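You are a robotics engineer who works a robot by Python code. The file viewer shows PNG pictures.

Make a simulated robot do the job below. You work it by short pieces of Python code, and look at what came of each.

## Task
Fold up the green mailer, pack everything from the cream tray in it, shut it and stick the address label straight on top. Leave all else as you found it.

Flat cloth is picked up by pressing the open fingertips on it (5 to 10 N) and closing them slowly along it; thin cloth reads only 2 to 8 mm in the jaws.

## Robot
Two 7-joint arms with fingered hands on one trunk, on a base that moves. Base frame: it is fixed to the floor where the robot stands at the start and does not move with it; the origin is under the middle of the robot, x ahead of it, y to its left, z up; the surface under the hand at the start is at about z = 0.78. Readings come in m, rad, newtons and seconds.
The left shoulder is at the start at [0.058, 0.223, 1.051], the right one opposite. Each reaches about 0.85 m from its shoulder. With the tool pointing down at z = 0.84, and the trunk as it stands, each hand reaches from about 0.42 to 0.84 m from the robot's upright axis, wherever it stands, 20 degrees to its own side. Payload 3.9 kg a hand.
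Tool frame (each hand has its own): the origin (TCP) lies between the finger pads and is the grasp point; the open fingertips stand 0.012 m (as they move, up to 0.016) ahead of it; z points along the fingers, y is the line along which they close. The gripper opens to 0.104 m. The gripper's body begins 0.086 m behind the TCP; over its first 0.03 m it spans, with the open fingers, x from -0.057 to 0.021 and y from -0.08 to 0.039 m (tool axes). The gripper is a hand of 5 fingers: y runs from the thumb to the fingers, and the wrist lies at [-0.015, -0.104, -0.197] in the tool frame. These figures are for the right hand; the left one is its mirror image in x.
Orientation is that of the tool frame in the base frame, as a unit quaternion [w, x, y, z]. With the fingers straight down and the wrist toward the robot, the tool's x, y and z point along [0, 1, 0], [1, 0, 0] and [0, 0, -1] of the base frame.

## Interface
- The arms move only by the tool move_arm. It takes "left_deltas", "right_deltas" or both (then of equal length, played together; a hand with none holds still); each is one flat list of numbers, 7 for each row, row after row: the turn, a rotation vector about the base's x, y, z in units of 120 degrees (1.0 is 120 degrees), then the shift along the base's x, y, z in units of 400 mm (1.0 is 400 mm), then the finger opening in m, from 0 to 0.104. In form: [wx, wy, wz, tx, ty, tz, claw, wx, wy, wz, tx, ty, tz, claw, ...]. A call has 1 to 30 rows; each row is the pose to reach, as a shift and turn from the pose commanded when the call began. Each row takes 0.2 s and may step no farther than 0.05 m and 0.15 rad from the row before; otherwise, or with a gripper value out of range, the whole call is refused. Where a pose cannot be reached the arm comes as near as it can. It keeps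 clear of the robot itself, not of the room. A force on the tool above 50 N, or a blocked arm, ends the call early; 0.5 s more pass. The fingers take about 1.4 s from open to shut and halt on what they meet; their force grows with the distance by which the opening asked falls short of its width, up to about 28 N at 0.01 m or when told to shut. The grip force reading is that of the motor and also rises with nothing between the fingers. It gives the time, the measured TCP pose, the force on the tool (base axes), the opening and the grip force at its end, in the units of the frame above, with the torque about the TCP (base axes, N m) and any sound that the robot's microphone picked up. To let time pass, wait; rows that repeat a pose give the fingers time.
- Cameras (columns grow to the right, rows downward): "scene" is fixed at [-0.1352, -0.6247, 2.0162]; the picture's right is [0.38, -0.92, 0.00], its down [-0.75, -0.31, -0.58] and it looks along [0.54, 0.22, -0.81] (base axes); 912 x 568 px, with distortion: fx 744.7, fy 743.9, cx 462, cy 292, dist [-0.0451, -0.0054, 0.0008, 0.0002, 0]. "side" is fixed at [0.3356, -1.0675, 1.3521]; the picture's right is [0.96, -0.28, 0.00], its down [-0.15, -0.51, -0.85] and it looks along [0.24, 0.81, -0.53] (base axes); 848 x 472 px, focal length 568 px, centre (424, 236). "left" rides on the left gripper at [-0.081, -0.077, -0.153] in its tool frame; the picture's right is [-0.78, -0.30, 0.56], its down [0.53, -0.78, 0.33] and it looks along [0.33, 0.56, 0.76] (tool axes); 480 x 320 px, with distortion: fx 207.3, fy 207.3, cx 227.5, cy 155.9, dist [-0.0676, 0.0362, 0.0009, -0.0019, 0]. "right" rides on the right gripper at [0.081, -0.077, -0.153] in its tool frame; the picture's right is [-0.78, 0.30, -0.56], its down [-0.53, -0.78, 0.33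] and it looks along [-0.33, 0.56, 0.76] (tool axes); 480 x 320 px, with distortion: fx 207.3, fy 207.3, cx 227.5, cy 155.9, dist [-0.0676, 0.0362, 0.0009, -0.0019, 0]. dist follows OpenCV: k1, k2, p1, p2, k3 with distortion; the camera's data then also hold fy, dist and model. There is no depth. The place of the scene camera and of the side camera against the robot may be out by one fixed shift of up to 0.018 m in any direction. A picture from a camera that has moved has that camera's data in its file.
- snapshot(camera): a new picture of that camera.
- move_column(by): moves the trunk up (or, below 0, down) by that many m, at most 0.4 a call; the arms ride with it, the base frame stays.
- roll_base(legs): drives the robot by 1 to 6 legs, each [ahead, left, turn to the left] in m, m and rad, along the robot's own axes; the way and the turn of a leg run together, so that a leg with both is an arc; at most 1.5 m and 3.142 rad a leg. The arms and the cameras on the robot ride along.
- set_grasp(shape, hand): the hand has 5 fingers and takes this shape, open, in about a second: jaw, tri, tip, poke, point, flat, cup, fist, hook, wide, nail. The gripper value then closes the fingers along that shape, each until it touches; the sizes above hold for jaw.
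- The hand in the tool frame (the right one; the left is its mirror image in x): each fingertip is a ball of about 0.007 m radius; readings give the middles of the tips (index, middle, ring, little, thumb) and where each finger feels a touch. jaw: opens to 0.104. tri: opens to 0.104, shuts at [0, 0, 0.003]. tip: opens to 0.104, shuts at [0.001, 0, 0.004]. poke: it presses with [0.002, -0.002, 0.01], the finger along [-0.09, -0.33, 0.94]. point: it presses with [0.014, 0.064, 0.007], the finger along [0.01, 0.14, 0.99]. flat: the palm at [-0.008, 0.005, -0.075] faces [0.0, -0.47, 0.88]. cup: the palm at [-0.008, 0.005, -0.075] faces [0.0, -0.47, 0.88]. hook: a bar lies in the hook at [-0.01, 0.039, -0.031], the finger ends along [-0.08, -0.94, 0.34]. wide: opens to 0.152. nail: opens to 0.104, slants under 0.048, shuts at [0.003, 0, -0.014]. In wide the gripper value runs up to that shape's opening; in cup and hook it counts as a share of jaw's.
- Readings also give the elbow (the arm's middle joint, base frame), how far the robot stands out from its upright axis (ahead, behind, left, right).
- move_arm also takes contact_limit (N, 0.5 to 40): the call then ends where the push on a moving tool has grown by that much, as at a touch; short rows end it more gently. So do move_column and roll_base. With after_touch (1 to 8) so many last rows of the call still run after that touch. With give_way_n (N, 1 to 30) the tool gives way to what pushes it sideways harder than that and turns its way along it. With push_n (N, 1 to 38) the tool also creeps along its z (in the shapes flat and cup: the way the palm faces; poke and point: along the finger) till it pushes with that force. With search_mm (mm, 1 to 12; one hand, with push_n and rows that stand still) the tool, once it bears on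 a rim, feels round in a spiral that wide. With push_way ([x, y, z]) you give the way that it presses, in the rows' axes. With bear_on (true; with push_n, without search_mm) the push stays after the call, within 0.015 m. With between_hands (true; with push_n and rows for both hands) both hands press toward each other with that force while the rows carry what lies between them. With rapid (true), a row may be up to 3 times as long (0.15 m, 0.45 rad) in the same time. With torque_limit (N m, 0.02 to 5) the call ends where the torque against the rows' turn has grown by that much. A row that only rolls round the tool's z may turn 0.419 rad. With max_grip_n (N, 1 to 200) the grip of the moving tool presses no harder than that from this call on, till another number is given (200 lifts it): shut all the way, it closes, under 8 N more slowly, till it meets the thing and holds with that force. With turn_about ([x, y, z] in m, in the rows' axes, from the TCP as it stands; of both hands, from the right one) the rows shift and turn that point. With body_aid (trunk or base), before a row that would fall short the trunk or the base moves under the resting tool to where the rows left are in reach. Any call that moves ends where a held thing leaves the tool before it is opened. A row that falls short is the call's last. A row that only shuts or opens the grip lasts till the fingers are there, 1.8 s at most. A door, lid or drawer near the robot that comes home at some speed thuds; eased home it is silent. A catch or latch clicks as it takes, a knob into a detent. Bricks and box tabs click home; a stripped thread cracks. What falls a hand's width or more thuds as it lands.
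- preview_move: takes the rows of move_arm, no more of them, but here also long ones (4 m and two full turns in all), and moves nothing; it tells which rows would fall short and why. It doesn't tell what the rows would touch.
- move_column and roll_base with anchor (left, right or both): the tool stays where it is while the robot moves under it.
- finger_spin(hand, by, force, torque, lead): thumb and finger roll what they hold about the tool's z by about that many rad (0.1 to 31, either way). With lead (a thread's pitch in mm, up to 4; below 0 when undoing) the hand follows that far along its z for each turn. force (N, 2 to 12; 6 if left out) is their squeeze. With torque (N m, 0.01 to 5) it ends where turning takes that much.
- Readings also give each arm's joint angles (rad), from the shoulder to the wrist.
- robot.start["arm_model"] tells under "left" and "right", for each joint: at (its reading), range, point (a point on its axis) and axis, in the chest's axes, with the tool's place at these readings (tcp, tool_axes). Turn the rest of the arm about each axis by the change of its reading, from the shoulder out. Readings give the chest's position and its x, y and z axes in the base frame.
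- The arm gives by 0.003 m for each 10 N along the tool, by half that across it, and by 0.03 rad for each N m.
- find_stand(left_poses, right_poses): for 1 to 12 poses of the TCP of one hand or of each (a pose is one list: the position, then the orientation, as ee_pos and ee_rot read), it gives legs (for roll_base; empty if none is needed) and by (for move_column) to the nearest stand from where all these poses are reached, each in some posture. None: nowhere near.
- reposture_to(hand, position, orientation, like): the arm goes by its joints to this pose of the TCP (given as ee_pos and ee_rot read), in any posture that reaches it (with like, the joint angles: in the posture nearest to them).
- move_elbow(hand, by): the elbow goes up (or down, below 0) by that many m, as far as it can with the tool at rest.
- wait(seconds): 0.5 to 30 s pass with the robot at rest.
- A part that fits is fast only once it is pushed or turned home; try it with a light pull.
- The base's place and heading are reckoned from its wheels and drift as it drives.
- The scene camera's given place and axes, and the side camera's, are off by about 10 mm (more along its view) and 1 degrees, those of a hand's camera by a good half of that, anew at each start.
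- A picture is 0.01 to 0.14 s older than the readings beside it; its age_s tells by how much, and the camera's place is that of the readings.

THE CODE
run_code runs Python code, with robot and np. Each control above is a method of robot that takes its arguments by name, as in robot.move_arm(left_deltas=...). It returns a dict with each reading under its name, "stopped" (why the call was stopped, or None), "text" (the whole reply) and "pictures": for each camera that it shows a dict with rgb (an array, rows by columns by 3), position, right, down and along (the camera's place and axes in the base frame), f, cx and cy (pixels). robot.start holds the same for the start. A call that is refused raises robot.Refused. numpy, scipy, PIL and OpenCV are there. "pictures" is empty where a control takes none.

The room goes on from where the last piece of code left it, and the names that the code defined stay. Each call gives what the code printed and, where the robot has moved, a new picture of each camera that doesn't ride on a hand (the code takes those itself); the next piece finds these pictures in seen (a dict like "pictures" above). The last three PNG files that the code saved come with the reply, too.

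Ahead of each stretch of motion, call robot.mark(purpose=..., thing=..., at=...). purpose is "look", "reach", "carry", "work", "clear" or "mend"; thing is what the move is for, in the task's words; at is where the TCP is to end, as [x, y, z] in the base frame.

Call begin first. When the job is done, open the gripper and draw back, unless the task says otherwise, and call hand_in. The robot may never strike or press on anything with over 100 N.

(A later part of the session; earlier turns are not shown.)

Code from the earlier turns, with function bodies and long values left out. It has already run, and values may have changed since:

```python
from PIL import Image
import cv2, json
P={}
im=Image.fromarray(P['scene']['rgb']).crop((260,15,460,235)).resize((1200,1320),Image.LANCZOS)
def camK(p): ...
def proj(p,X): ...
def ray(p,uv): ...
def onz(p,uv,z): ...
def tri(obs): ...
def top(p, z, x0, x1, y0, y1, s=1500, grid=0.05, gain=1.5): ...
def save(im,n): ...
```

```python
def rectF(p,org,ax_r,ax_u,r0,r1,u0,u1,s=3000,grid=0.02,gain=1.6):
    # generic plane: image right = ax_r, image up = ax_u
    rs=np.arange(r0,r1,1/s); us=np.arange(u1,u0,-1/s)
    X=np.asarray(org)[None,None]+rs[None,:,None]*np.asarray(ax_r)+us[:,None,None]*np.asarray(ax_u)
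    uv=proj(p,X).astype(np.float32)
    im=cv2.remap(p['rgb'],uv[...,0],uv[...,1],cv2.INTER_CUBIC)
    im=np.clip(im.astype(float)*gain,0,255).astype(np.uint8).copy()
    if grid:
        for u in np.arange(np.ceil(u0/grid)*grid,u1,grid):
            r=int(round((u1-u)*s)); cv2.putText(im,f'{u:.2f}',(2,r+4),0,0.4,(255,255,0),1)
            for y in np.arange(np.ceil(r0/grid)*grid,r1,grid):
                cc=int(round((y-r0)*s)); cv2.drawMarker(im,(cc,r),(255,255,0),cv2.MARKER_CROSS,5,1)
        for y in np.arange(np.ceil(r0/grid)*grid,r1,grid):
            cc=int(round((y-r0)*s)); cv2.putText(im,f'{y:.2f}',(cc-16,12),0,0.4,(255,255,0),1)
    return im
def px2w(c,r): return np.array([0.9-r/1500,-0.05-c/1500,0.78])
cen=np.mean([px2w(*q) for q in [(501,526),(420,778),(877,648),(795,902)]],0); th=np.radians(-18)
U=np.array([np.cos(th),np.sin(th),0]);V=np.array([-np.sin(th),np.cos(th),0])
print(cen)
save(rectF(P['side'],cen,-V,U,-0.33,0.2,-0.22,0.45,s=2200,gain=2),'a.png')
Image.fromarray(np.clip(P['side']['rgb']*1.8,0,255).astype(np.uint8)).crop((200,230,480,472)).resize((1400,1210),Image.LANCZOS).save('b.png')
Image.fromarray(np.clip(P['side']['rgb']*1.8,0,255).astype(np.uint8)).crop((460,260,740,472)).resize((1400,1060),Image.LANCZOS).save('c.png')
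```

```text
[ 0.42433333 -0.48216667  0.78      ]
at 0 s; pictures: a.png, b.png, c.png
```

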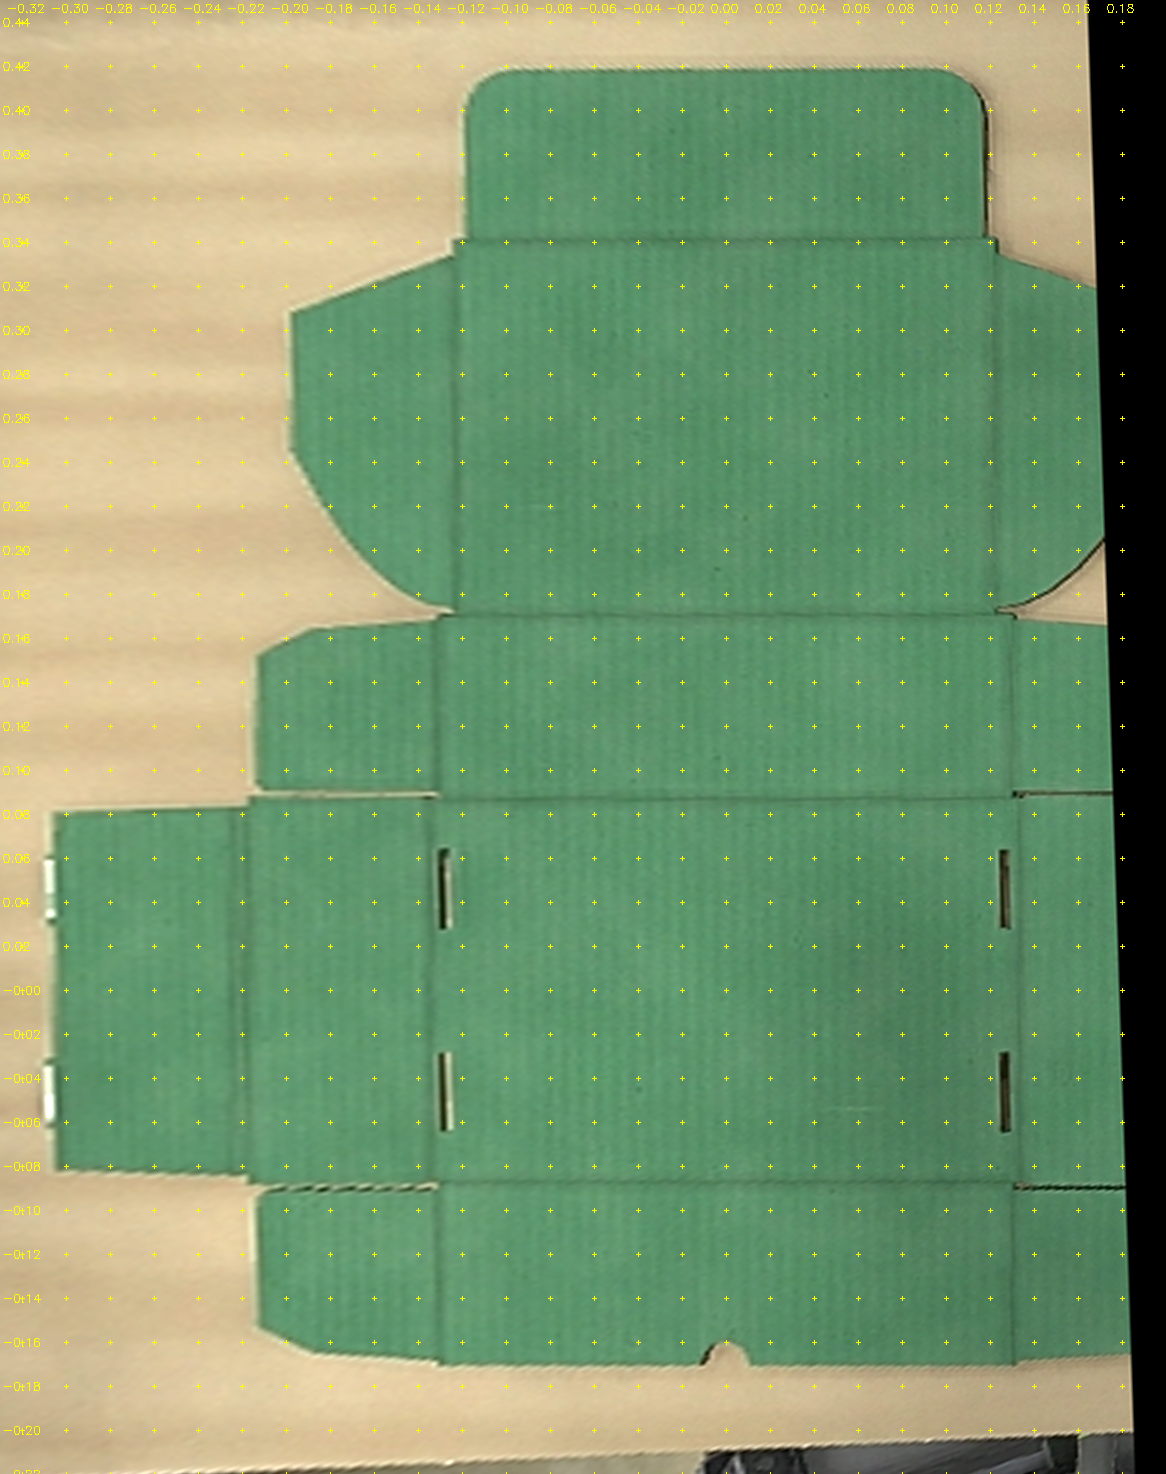

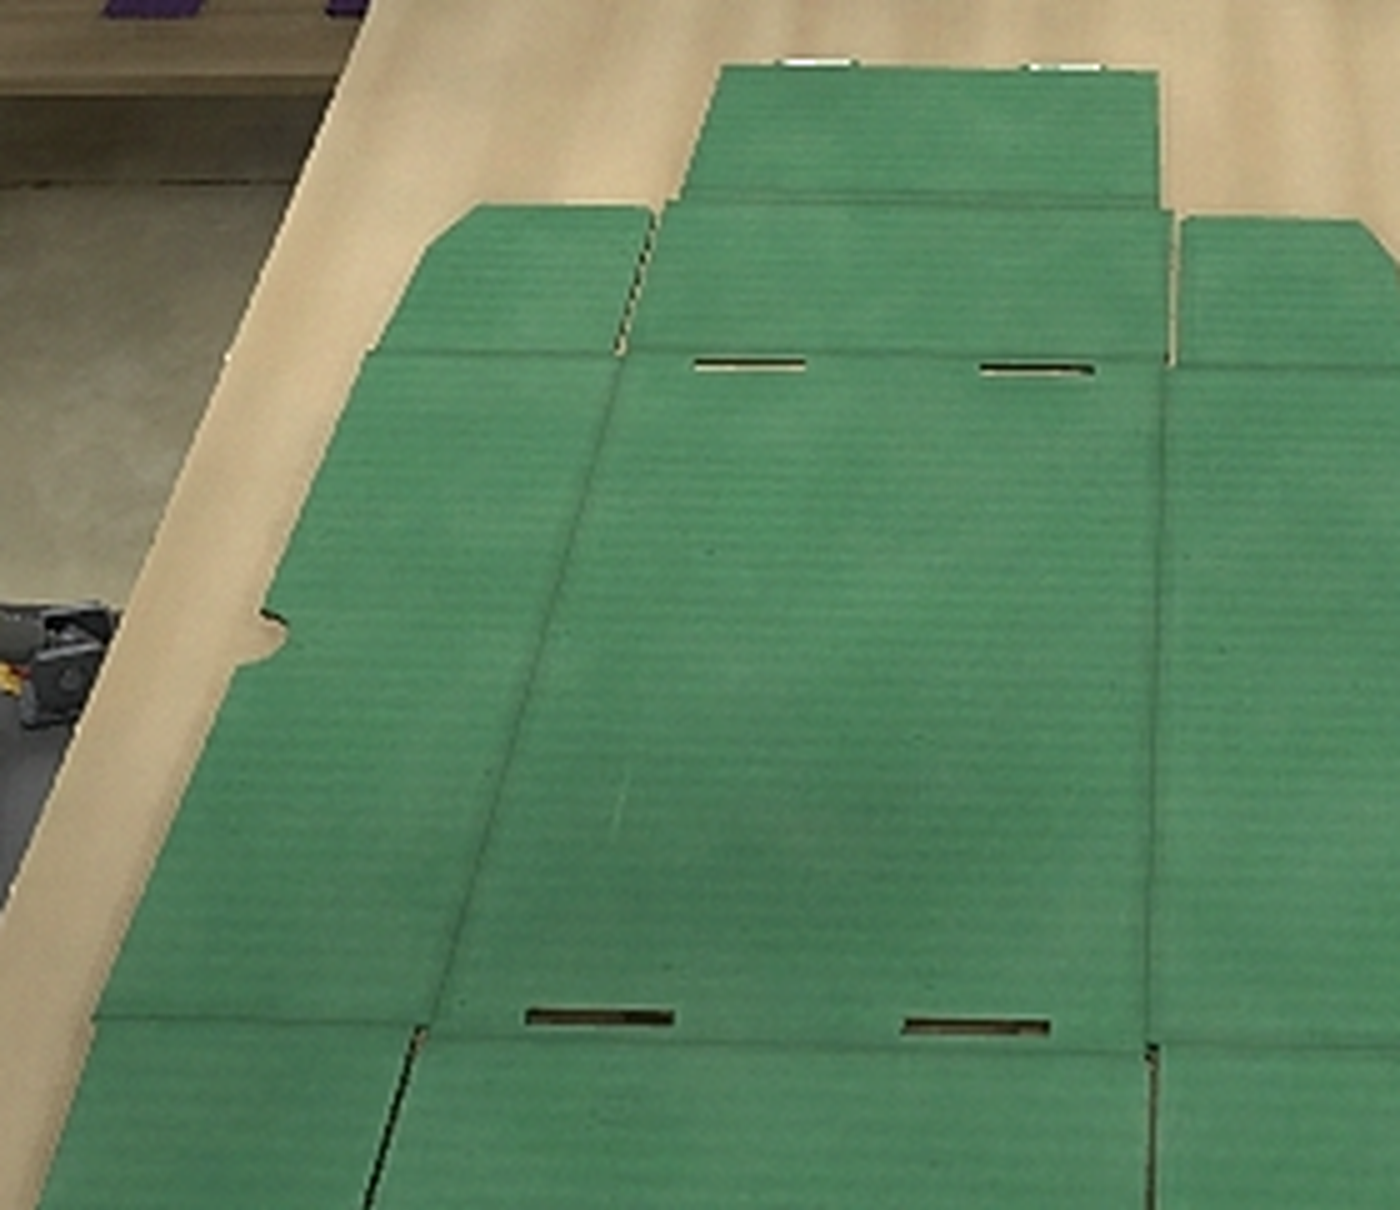

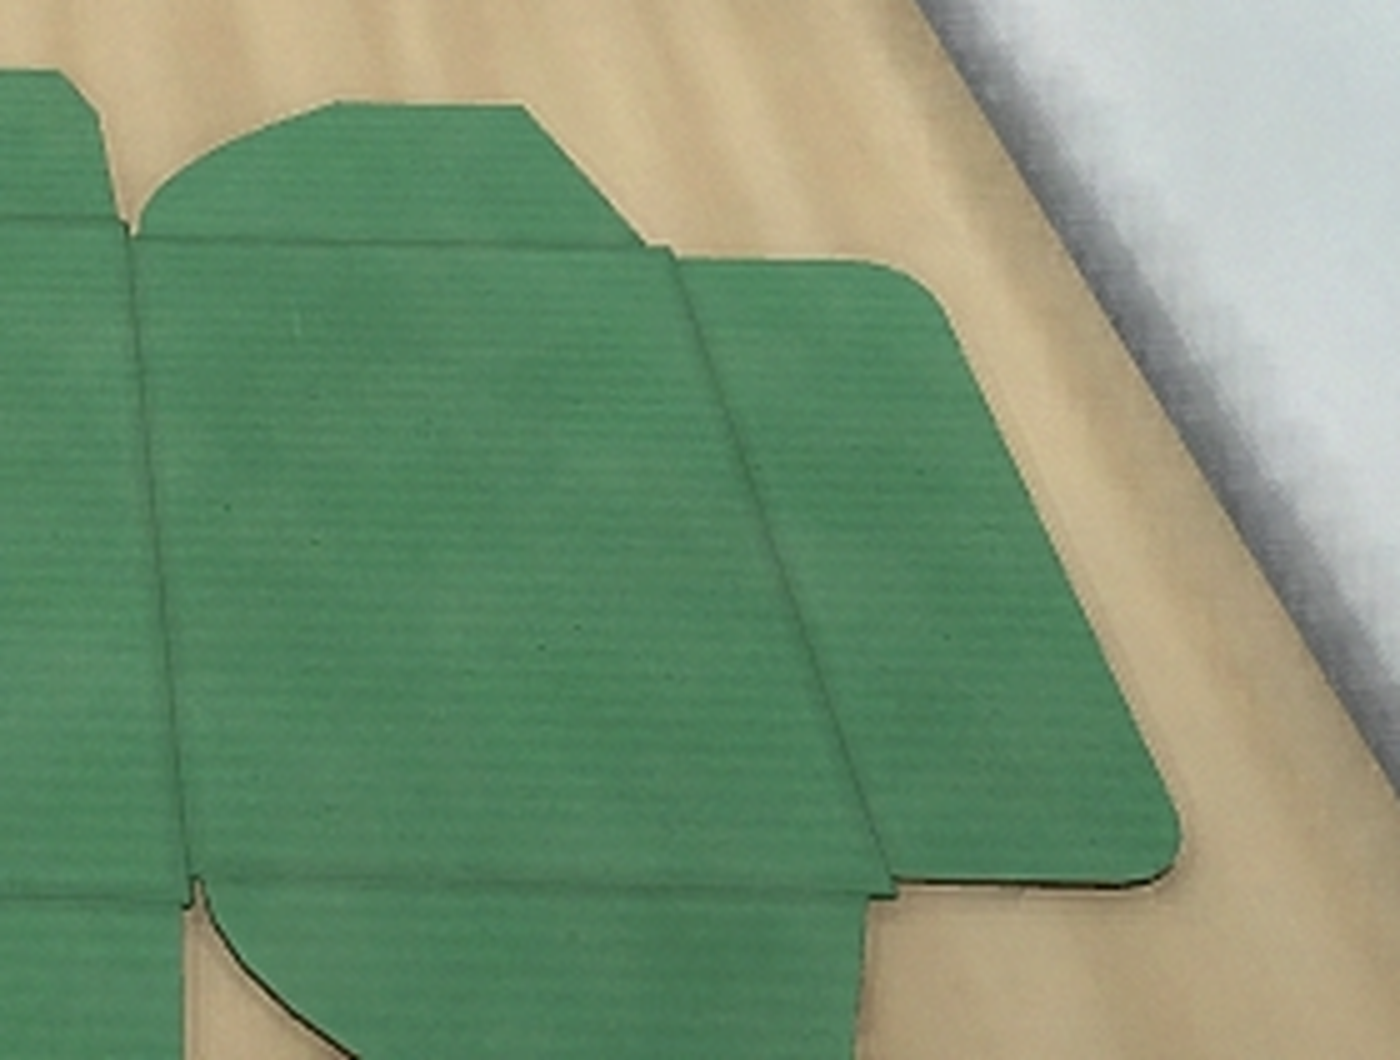

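```python
from scipy.spatial.transform import Rotation as Rot
def q2R(q): return Rot.from_quat([q[1],q[2],q[3],q[0]]).as_matrix()
def R2q(R): q=Rot.from_matrix(R).as_quat(); return [float(q[3]),float(q[0]),float(q[1]),float(q[2])]
S=robot.start
pR=np.array(S['right_ee_pos']);RR=q2R(S['right_ee_rot'])
im=rectF(P['side'],pR-0.01*RR[:,0],RR[:,1],-RR[:,2],-0.22,0.12,-0.06,0.26,s=3500,gain=2.5)
save(im,'a.png')
pL=np.array(S['left_ee_pos']);RL=q2R(S['left_ee_rot'])
im=rectF(P['side'],pL,RL[:,1],-RL[:,2],-0.22,0.12,-0.06,0.26,s=3500,gain=2.5)
save(im,'b.png')
im=np.clip(P['side']['rgb']*2.5,0,255).astype(np.uint8)
save(cv2.resize(im[:, :420],None,fx=3,fy=3,interpolation=cv2.INTER_CUBIC),'c.png')
```

```text
at 0 s; pictures: a.png, b.png, c.png
```

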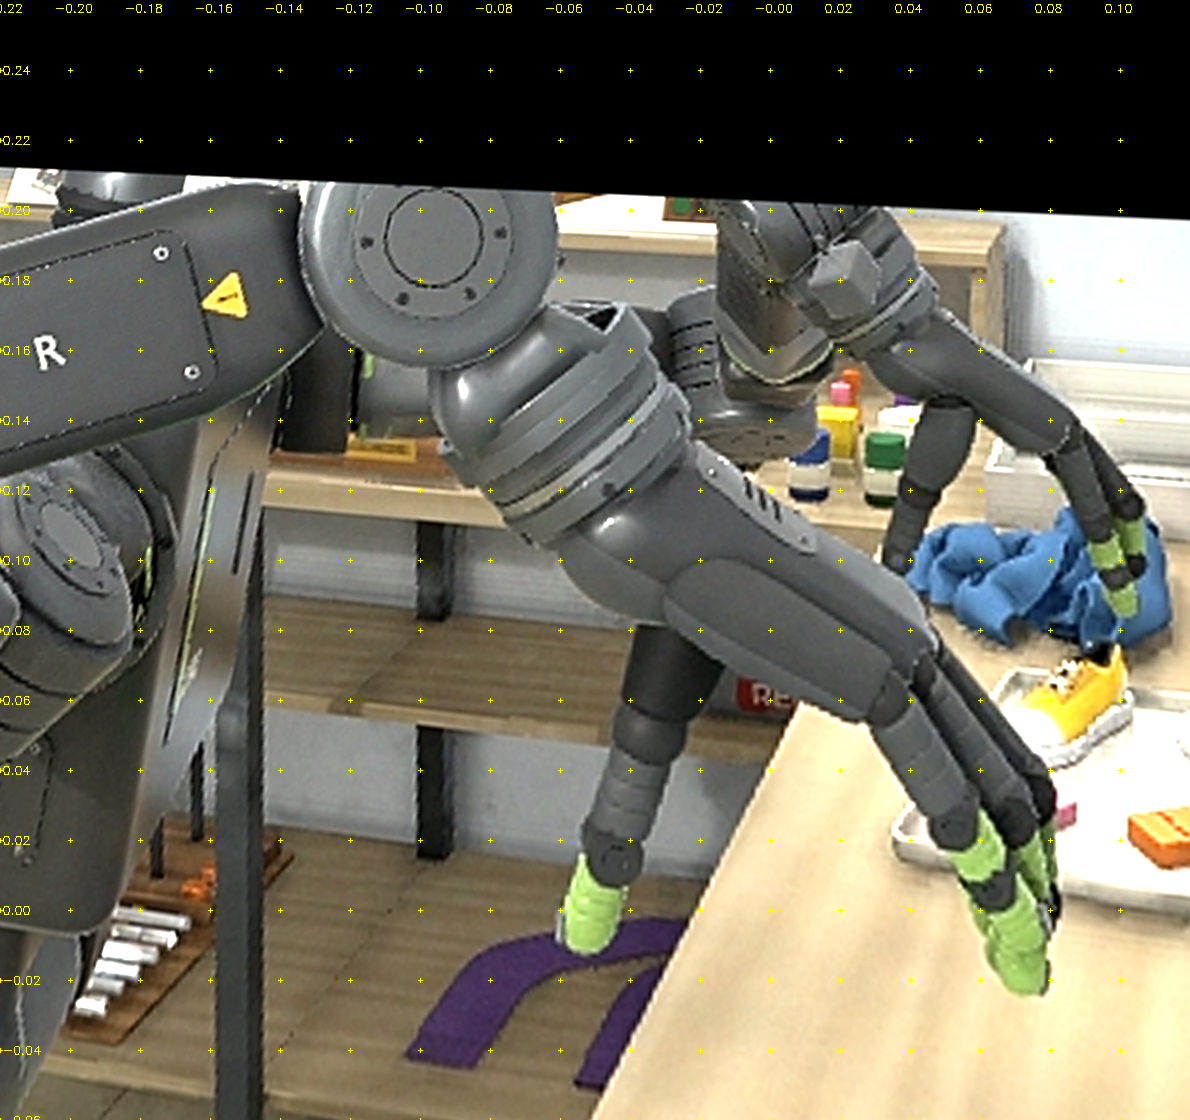

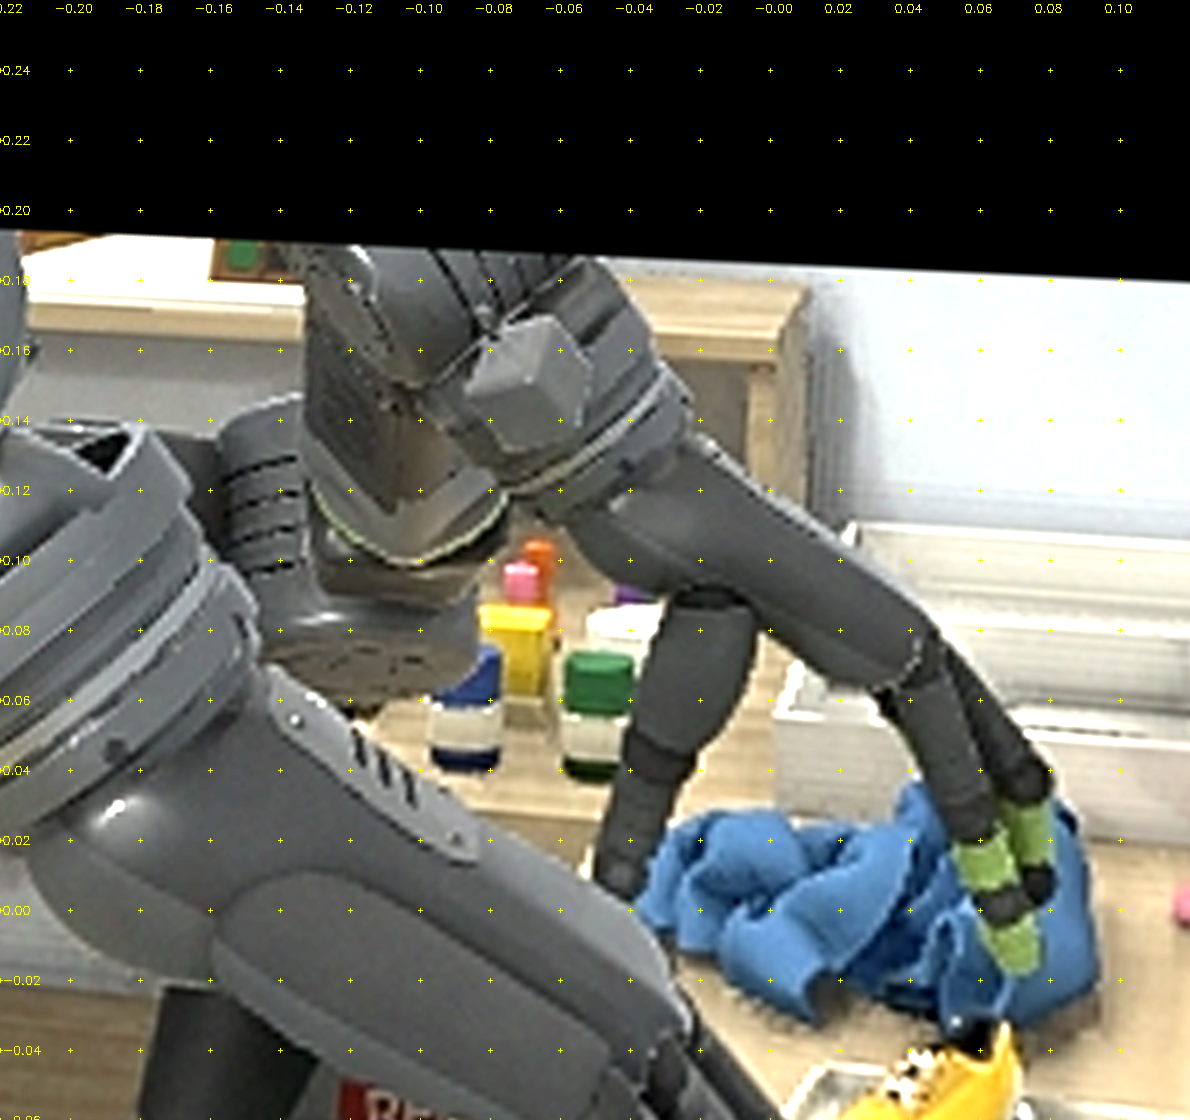

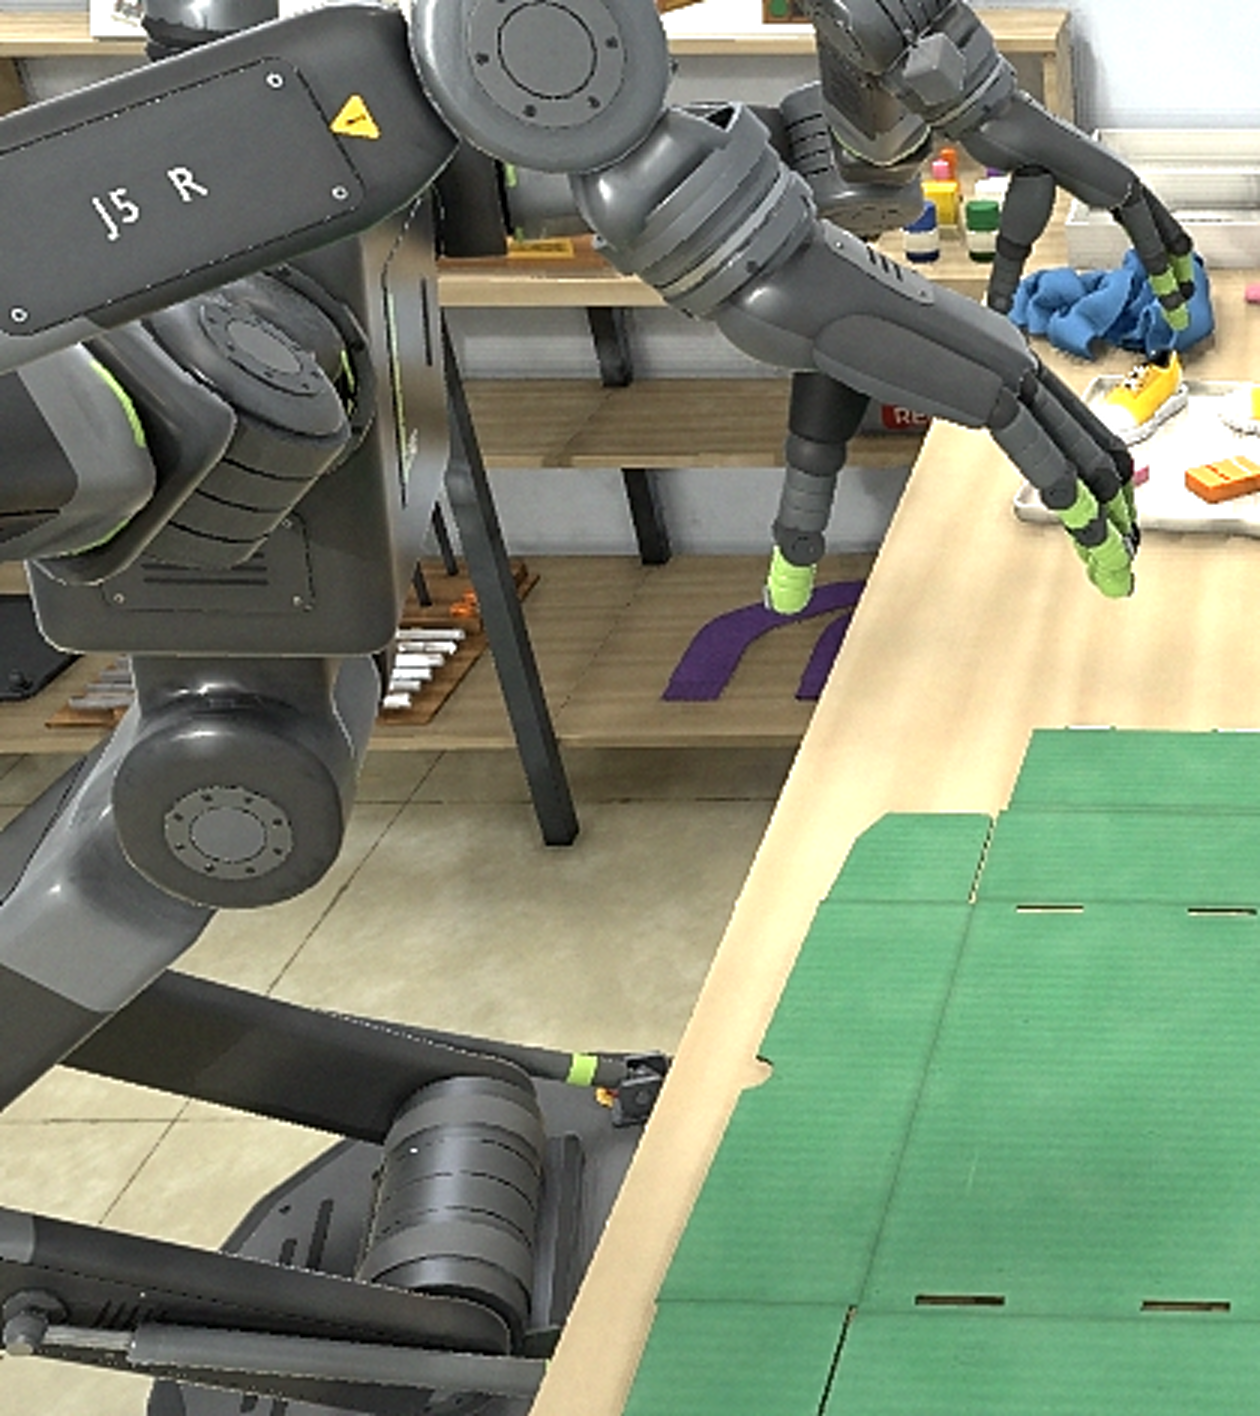

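```python
AM=S['arm_model']
def fk_chest(h,q,full=False):
    m=AM[h]; R=np.eye(3); t=np.zeros(3); pts=[];axs=[]
    for i in range(7):
        a=np.array(m['axis'][i]);a=a/np.linalg.norm(a); p=np.array(m['point'][i])
        pts.append(R@p+t); axs.append(R@a)
        Ri=Rot.from_rotvec(a*(q[i]-m['at'][i])).as_matrix()
        t=R@(p-Ri@p)+t; R=R@Ri
    T=np.array(m['tool_axes']).T
    u_,_,vt=np.linalg.svd(T);T=u_@vt
    p=R@np.array(m['tcp'])+t
    return (p,R@T,np.array(pts),np.array(axs)) if full else (p,R@T)
def chest_of(s): 
    C=np.array(s['chest axes']).T;u_,_,vt=np.linalg.svd(C)
    return np.array(s['chest position']),u_@vt
cp,cR=chest_of(S)
for h in ['left','right']:
    p,R=fk_chest(h,S[h+'_joint angles']); print(cp+cR@p, np.round(cR@R,3))
def ik(h,p,R,q0,chest,it=60,center=0.02):
    cp,cR=chest; pt=cR.T@(p-cp); Rt=cR.T@R
    rg=np.array(AM[h]['range']); mid=rg.mean(1); half=(rg[:,1]-rg[:,0])/2
    q=np.array(q0,float)
    for k in range(it):
        pp,RR_,pts,axs=fk_chest(h,q,True)
        e=np.r_[pt-pp,0.25*Rot.from_matrix(Rt@RR_.T).as_rotvec()]
        J=np.vstack([np.cross(axs,pp-pts).T,0.25*axs.T])
        Ji=J.T@np.linalg.inv(J@J.T+1e-4*np.eye(6))
        g=-((q-mid)/half)**5*center*10*(k<it-8)
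        dq=Ji@e+(np.eye(7)-Ji@J)@g
        n=np.abs(dq).max()
        if n>0.3:dq*=0.3/n
        q=np.clip(q+dq,rg[:,0],rg[:,1])
    pp,RR_,pts,axs=fk_chest(h,q,True)
    err=np.linalg.norm(pt-pp); er=np.linalg.norm(Rot.from_matrix(Rt@RR_.T).as_rotvec())
    return q,err,er,np.min(np.minimum(q-rg[:,0],rg[:,1]-q)),cp+cR@pts[3]
R0=np.array([[0,1,0],[1,0,0],[0,0,-1.]]).T
def Rz(a): return Rot.from_euler('z',a,degrees=True).as_matrix()
def ori(yaw=0,pitch=0,roll=0):
    # yaw: heading of tool y ; pitch>0: fingers swing forward/up ; roll about heading axis
    return Rz(yaw)@Rot.from_euler('x',roll,degrees=True).as_matrix()@Rot.from_euler('y',-pitch,degrees=True).as_matrix()@R0
print(np.round(ori(0,30),2))
for dz in [0,0.1,0.2]:
  for D in [0.45,0.52,0.6]:
    ch=(np.array([0.019,0,1.057+dz]),cR)
    print('dz',dz,'D',D)
    for name,h,pb,o in [('holdL-45','left',(-0.02,0.05,0.01),ori(-45)),('holdL-80','left',(0.02,0.05,0.01),ori(-80)),
        ('lidR','right',(0.19,-0.27,-0.02),ori(70)),('lidR up','right',(0.03,-0.2,0.11),ori(80)),('frontR','right',(-0.25,-0.1,-0.02),ori(20)),
        ('sideR','right',(0,-0.40,-0.02),ori(90)),('sideR2','right',(0,-0.13,0.03),ori(90))]:
        q,e,er,mg,el=ik(h,np.array([D,0.05,0.78])+pb,o,S[h+'_joint angles'],ch,it=100)
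        print('  ',name,np.round(q,2),round(e,3),round(er,2),round(mg,2),np.round(el,2))
```

```text
[ 0.50202124 -0.02576132  0.99568728] [[-0.001  1.    -0.001]
 [ 1.     0.001 -0.001]
 [-0.001 -0.001 -1.   ]]
[ 0.36917095 -0.46075065  1.05478035] [[-0.001  1.     0.   ]
 [ 1.     0.001 -0.001]
 [-0.001  0.    -1.   ]]
[[ 0.    0.87  0.5 ]
 [ 1.    0.    0.  ]
 [ 0.    0.5  -0.87]]
dz 0 D 0.45
   holdL-45 [ 1.24  0.87 -1.22  2.21  0.98 -1.15  0.52] 0.0 0.0 0.3 [0.26 0.46 0.95]
   holdL-80 [ 1.25  0.77 -1.13  1.84  1.54 -1.15 -0.47] 0.0 0.0 0.68 [0.28 0.44 0.94]
   lidR [ 1.29  0.56 -0.91  0.96  1.57 -1.31 -1.02] 0.0 0.0 0.7 [ 0.32 -0.38  0.94]
   lidR up [ 1.46  0.88 -1.08  1.81  1.78 -1.31 -0.53] 0.0 0.0 0.7 [ 0.27 -0.46  1.  ]
   frontR [ 0.28  2.57 -1.88  2.51 -0.68 -0.53  1.32] 0.556 0.98 0.0 [ 0.02 -0.42  1.31]
   sideR [ 0.98  1.17 -0.85  1.55  1.93 -1.4  -1.35] 0.0 0.0 0.6 [ 0.17 -0.52  0.96]
   sideR2 [ 1.3   0.73 -1.14  1.85  1.64 -1.23 -0.58] 0.0 0.0 0.66 [ 0.29 -0.43  0.95]
dz 0 D 0.52
   holdL-45 [ 1.28  0.78 -1.2   1.95  1.08 -1.11  0.34] 0.0 0.0 0.56 [0.28 0.44 0.95]
   holdL-80 [ 1.31  0.63 -1.11  1.52  1.59 -1.21 -0.65] 0.0 0.0 0.8 [0.31 0.4  0.94]
   lidR [-1.15  2.57  0.99  0.56  2.77 -1.08 -1.42] 0.201 0.31 0.0 [ 0.34 -0.39  1.11]
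   lidR up [-1.03  2.42  1.11  1.48  2.38 -0.95 -0.94] 0.0 0.0 0.12 [ 0.3  -0.42  1.14]
   frontR [ 1.24  0.53 -1.71  2.51  0.36 -1.84  1.6 ] 0.048 0.14 0.0 [ 0.31 -0.37  0.91]
   sideR [ 1.2   0.97 -0.98  1.22  1.89 -1.49 -1.44] 0.0 0.0 0.52 [ 0.23 -0.48  0.96]
   sideR2 [ 1.36  0.6  -1.13  1.54  1.68 -1.29 -0.76] 0.0 0.0 0.72 [ 0.32 -0.39  0.95]
dz 0 D 0.6
   holdL-45 [ 1.32  0.63 -1.16  1.61  1.17 -1.08  0.11] 0.0 0.0 0.9 [0.31 0.4  0.95]
   holdL-80 [ 1.39  0.42 -1.06  1.06  1.61 -1.29 -0.9 ] 0.0 0.0 0.72 [0.35 0.34 0.95]
   lidR [-1.15  2.57  1.74  0.03  2.15 -1.41 -1.67] 0.371 0.51 0.0 [ 0.33 -0.38  1.13]
   lidR up [-1.15  2.57  1.21  1.01  2.44 -1.13 -1.11] 0.033 0.06 0.0 [ 0.34 -0.38  1.12]
   frontR [-1.15  2.57  0.97  2.46  0.58 -1.27  1.93] 0.05 0.13 0.0 [ 0.33 -0.39  1.11]
   sideR [ 1.4   0.65 -1.    0.63  1.77 -1.62 -1.66] 0.0 0.0 0.39 [ 0.32 -0.41  0.97]
   sideR2 [-1.15  2.57  1.09  1.14  2.54 -0.96 -1.25] 0.095 0.17 0.0 [ 0.34 -0.38  1.11]
dz 0.1 D 0.45
   holdL-45 [ 0.93  0.82 -1.19  2.09  0.75 -1.01  0.43] 0.0 0.0 0.43 [0.23 0.45 0.99]
   holdL-80 [ 1.04  0.72 -1.12  1.72  1.41 -1.04 -0.61] 0.0 0.0 0.79 [0.26 0.43 0.99]
   lidR [ 1.15  0.43 -0.77  0.74  1.45 -1.23 -1.23] 0.0 0.0 0.7 [ 0.32 -0.34  0.99]
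   lidR up [ 1.18  0.86 -1.02  1.79  1.61 -1.21 -0.63] 0.0 0.0 0.72 [ 0.26 -0.46  1.04]
   frontR [-0.17  0.46 -1.02  2.51 -0.48 -1.44  0.66] 0.0 0.0 0.0 [-0.03 -0.35  0.86]
   sideR [ 0.79  1.05 -0.8   1.4   1.83 -1.31 -1.51] 0.0 0.0 0.7 [ 0.17 -0.5   1.02]
   sideR2 [ 1.06  0.69 -1.1   1.76  1.48 -1.15 -0.72] 0.0 0.0 0.76 [ 0.27 -0.41  0.99]
dz 0.1 D 0.52
   holdL-45 [ 1.02  0.72 -1.17  1.83  0.9  -0.97  0.25] 0.0 0.0 0.68 [0.26 0.43 0.99]
   holdL-80 [ 1.11  0.57 -1.08  1.41  1.49 -1.11 -0.8 ] 0.0 0.0 0.9 [0.29 0.39 0.99]
   lidR [ 1.42  0.15 -0.72  0.03  1.42 -1.21 -1.59] 0.037 0.02 0.0 [ 0.37 -0.26  1.06]
   lidR up [ 1.27  0.7  -1.04  1.47  1.64 -1.27 -0.79] 0.0 0.0 0.74 [ 0.3  -0.42  1.04]
   frontR [ 0.17  0.5  -1.03  2.43 -0.19 -1.52  0.76] 0.0 0.0 0.08 [ 0.07 -0.36  0.86]
   sideR [ 1.01  0.85 -0.88  1.05  1.78 -1.42 -1.6 ] 0.0 0.0 0.59 [ 0.24 -0.46  1.01]
   sideR2 [ 1.14  0.55 -1.08  1.44  1.55 -1.21 -0.9 ] 0.0 0.0 0.8 [ 0.3  -0.38  1.  ]
dz 0.1 D 0.6
   holdL-45 [ 1.12  0.58 -1.14  1.5   1.05 -0.94  0.02] 0.0 0.0 0.98 [0.29 0.39 0.99]
   holdL-80 [ 1.22  0.34 -1.    0.91  1.52 -1.2  -1.07] 0.0 0.0 0.74 [0.34 0.32 1.01]
   lidR [ 1.43  0.12 -0.75  0.03  1.4  -1.17 -1.57] 0.111 0.07 0.0 [ 0.37 -0.25  1.07]
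   lidR up [-1.15  2.57  0.99  1.03  2.64 -0.93 -1.3 ] 0.08 0.14 0.0 [ 0.34 -0.39  1.21]
   frontR [ 0.55  0.57 -1.13  2.27  0.09 -1.46  0.92] 0.0 0.0 0.24 [ 0.17 -0.38  0.89]
   sideR [ 1.35  0.42 -0.71  0.15  1.45 -1.55 -1.99] 0.002 0.01 0.11 [ 0.34 -0.34  1.05]
   sideR2 [ 1.25  0.34 -1.03  0.96  1.58 -1.29 -1.16] 0.0 0.0 0.71 [ 0.34 -0.31  1.01]
dz 0.2 D 0.45
   holdL-45 [ 0.75  0.74 -1.2   1.86  0.6  -0.81  0.35] 0.0 0.0 0.65 [0.2  0.43 1.04]
   holdL-80 [ 0.88  0.62 -1.12  1.51  1.37 -0.91 -0.81] 0.0 0.0 1.01 [0.24 0.4  1.05]
   lidR [ 1.24  0.16 -0.64  0.03  1.44 -1.1  -1.73] 0.012 0.01 0.0 [ 0.35 -0.26  1.11]
   lidR up [ 0.95  0.79 -0.98  1.68  1.48 -1.11 -0.78] 0.0 0.0 0.84 [ 0.24 -0.44  1.09]
   frontR [-0.    0.59 -1.21  2.2  -0.5  -1.21  1.02] 0.0 0.0 0.31 [ 0.02 -0.39  0.97]
   sideR [ 0.68  0.86 -0.74  1.13  1.72 -1.27 -1.71] 0.0 0.0 0.74 [ 0.18 -0.46  1.06]
   sideR2 [ 0.87  0.6  -1.07  1.56  1.39 -1.05 -0.92] 0.0 0.0 0.95 [ 0.25 -0.39  1.04]
dz 0.2 D 0.52
   holdL-45 [ 0.86  0.64 -1.18  1.62  0.79 -0.78  0.15] 0.0 0.0 0.89 [0.24 0.41 1.05]
   holdL-80 [ 0.96  0.46 -1.04  1.17  1.44 -1.01 -1.02] 0.0 0.0 0.86 [0.28 0.35 1.05]
   lidR [ 1.26  0.13 -0.74  0.03  1.49 -1.08 -1.69] 0.076 0.04 0.0 [ 0.35 -0.25  1.11]
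   lidR up [ 1.06  0.62 -0.96  1.35  1.52 -1.19 -0.94] 0.0 0.0 0.82 [ 0.28 -0.4   1.09]
   frontR [ 0.18  0.57 -1.16  2.14 -0.28 -1.21  0.96] 0.0 0.0 0.38 [ 0.07 -0.38  0.97]
   sideR [ 0.93  0.64 -0.76  0.68  1.64 -1.38 -1.86] 0.0 0.0 0.63 [ 0.26 -0.4   1.07]
   sideR2 [ 0.97  0.45 -1.02  1.23  1.45 -1.13 -1.1 ] 0.0 0.0 0.85 [ 0.28 -0.35  1.05]
dz 0.2 D 0.6
   holdL-45 [ 0.98  0.48 -1.15  1.27  1.02 -0.75 -0.13] 0.0 0.0 0.89 [0.28 0.36 1.05]
   holdL-80 [ 1.14  0.17 -0.9   0.53  1.47 -1.11 -1.38] 0.0 0.0 0.49 [0.33 0.26 1.08]
   lidR [ 1.28  0.09 -0.76  0.03  1.46 -1.06 -1.66] 0.151 0.08 0.0 [ 0.36 -0.24  1.12]
   lidR up [ 1.22  0.38 -0.91  0.82  1.52 -1.28 -1.2 ] 0.0 0.0 0.73 [ 0.33 -0.33  1.11]
   frontR [ 0.36  0.53 -1.1   2.   -0.07 -1.16  0.89] 0.0 0.0 0.52 [ 0.12 -0.37  0.97]
   sideR [ 1.13  0.47 -0.8   0.33  1.58 -1.41 -1.98] 0.04 0.03 0.3 [ 0.31 -0.36  1.09]
   sideR2 [ 1.14  0.19 -0.93  0.65  1.48 -1.22 -1.42] 0.0 0.0 0.59 [ 0.33 -0.27  1.08]
at 0 s; pictures: none, as the robot has not moved
```

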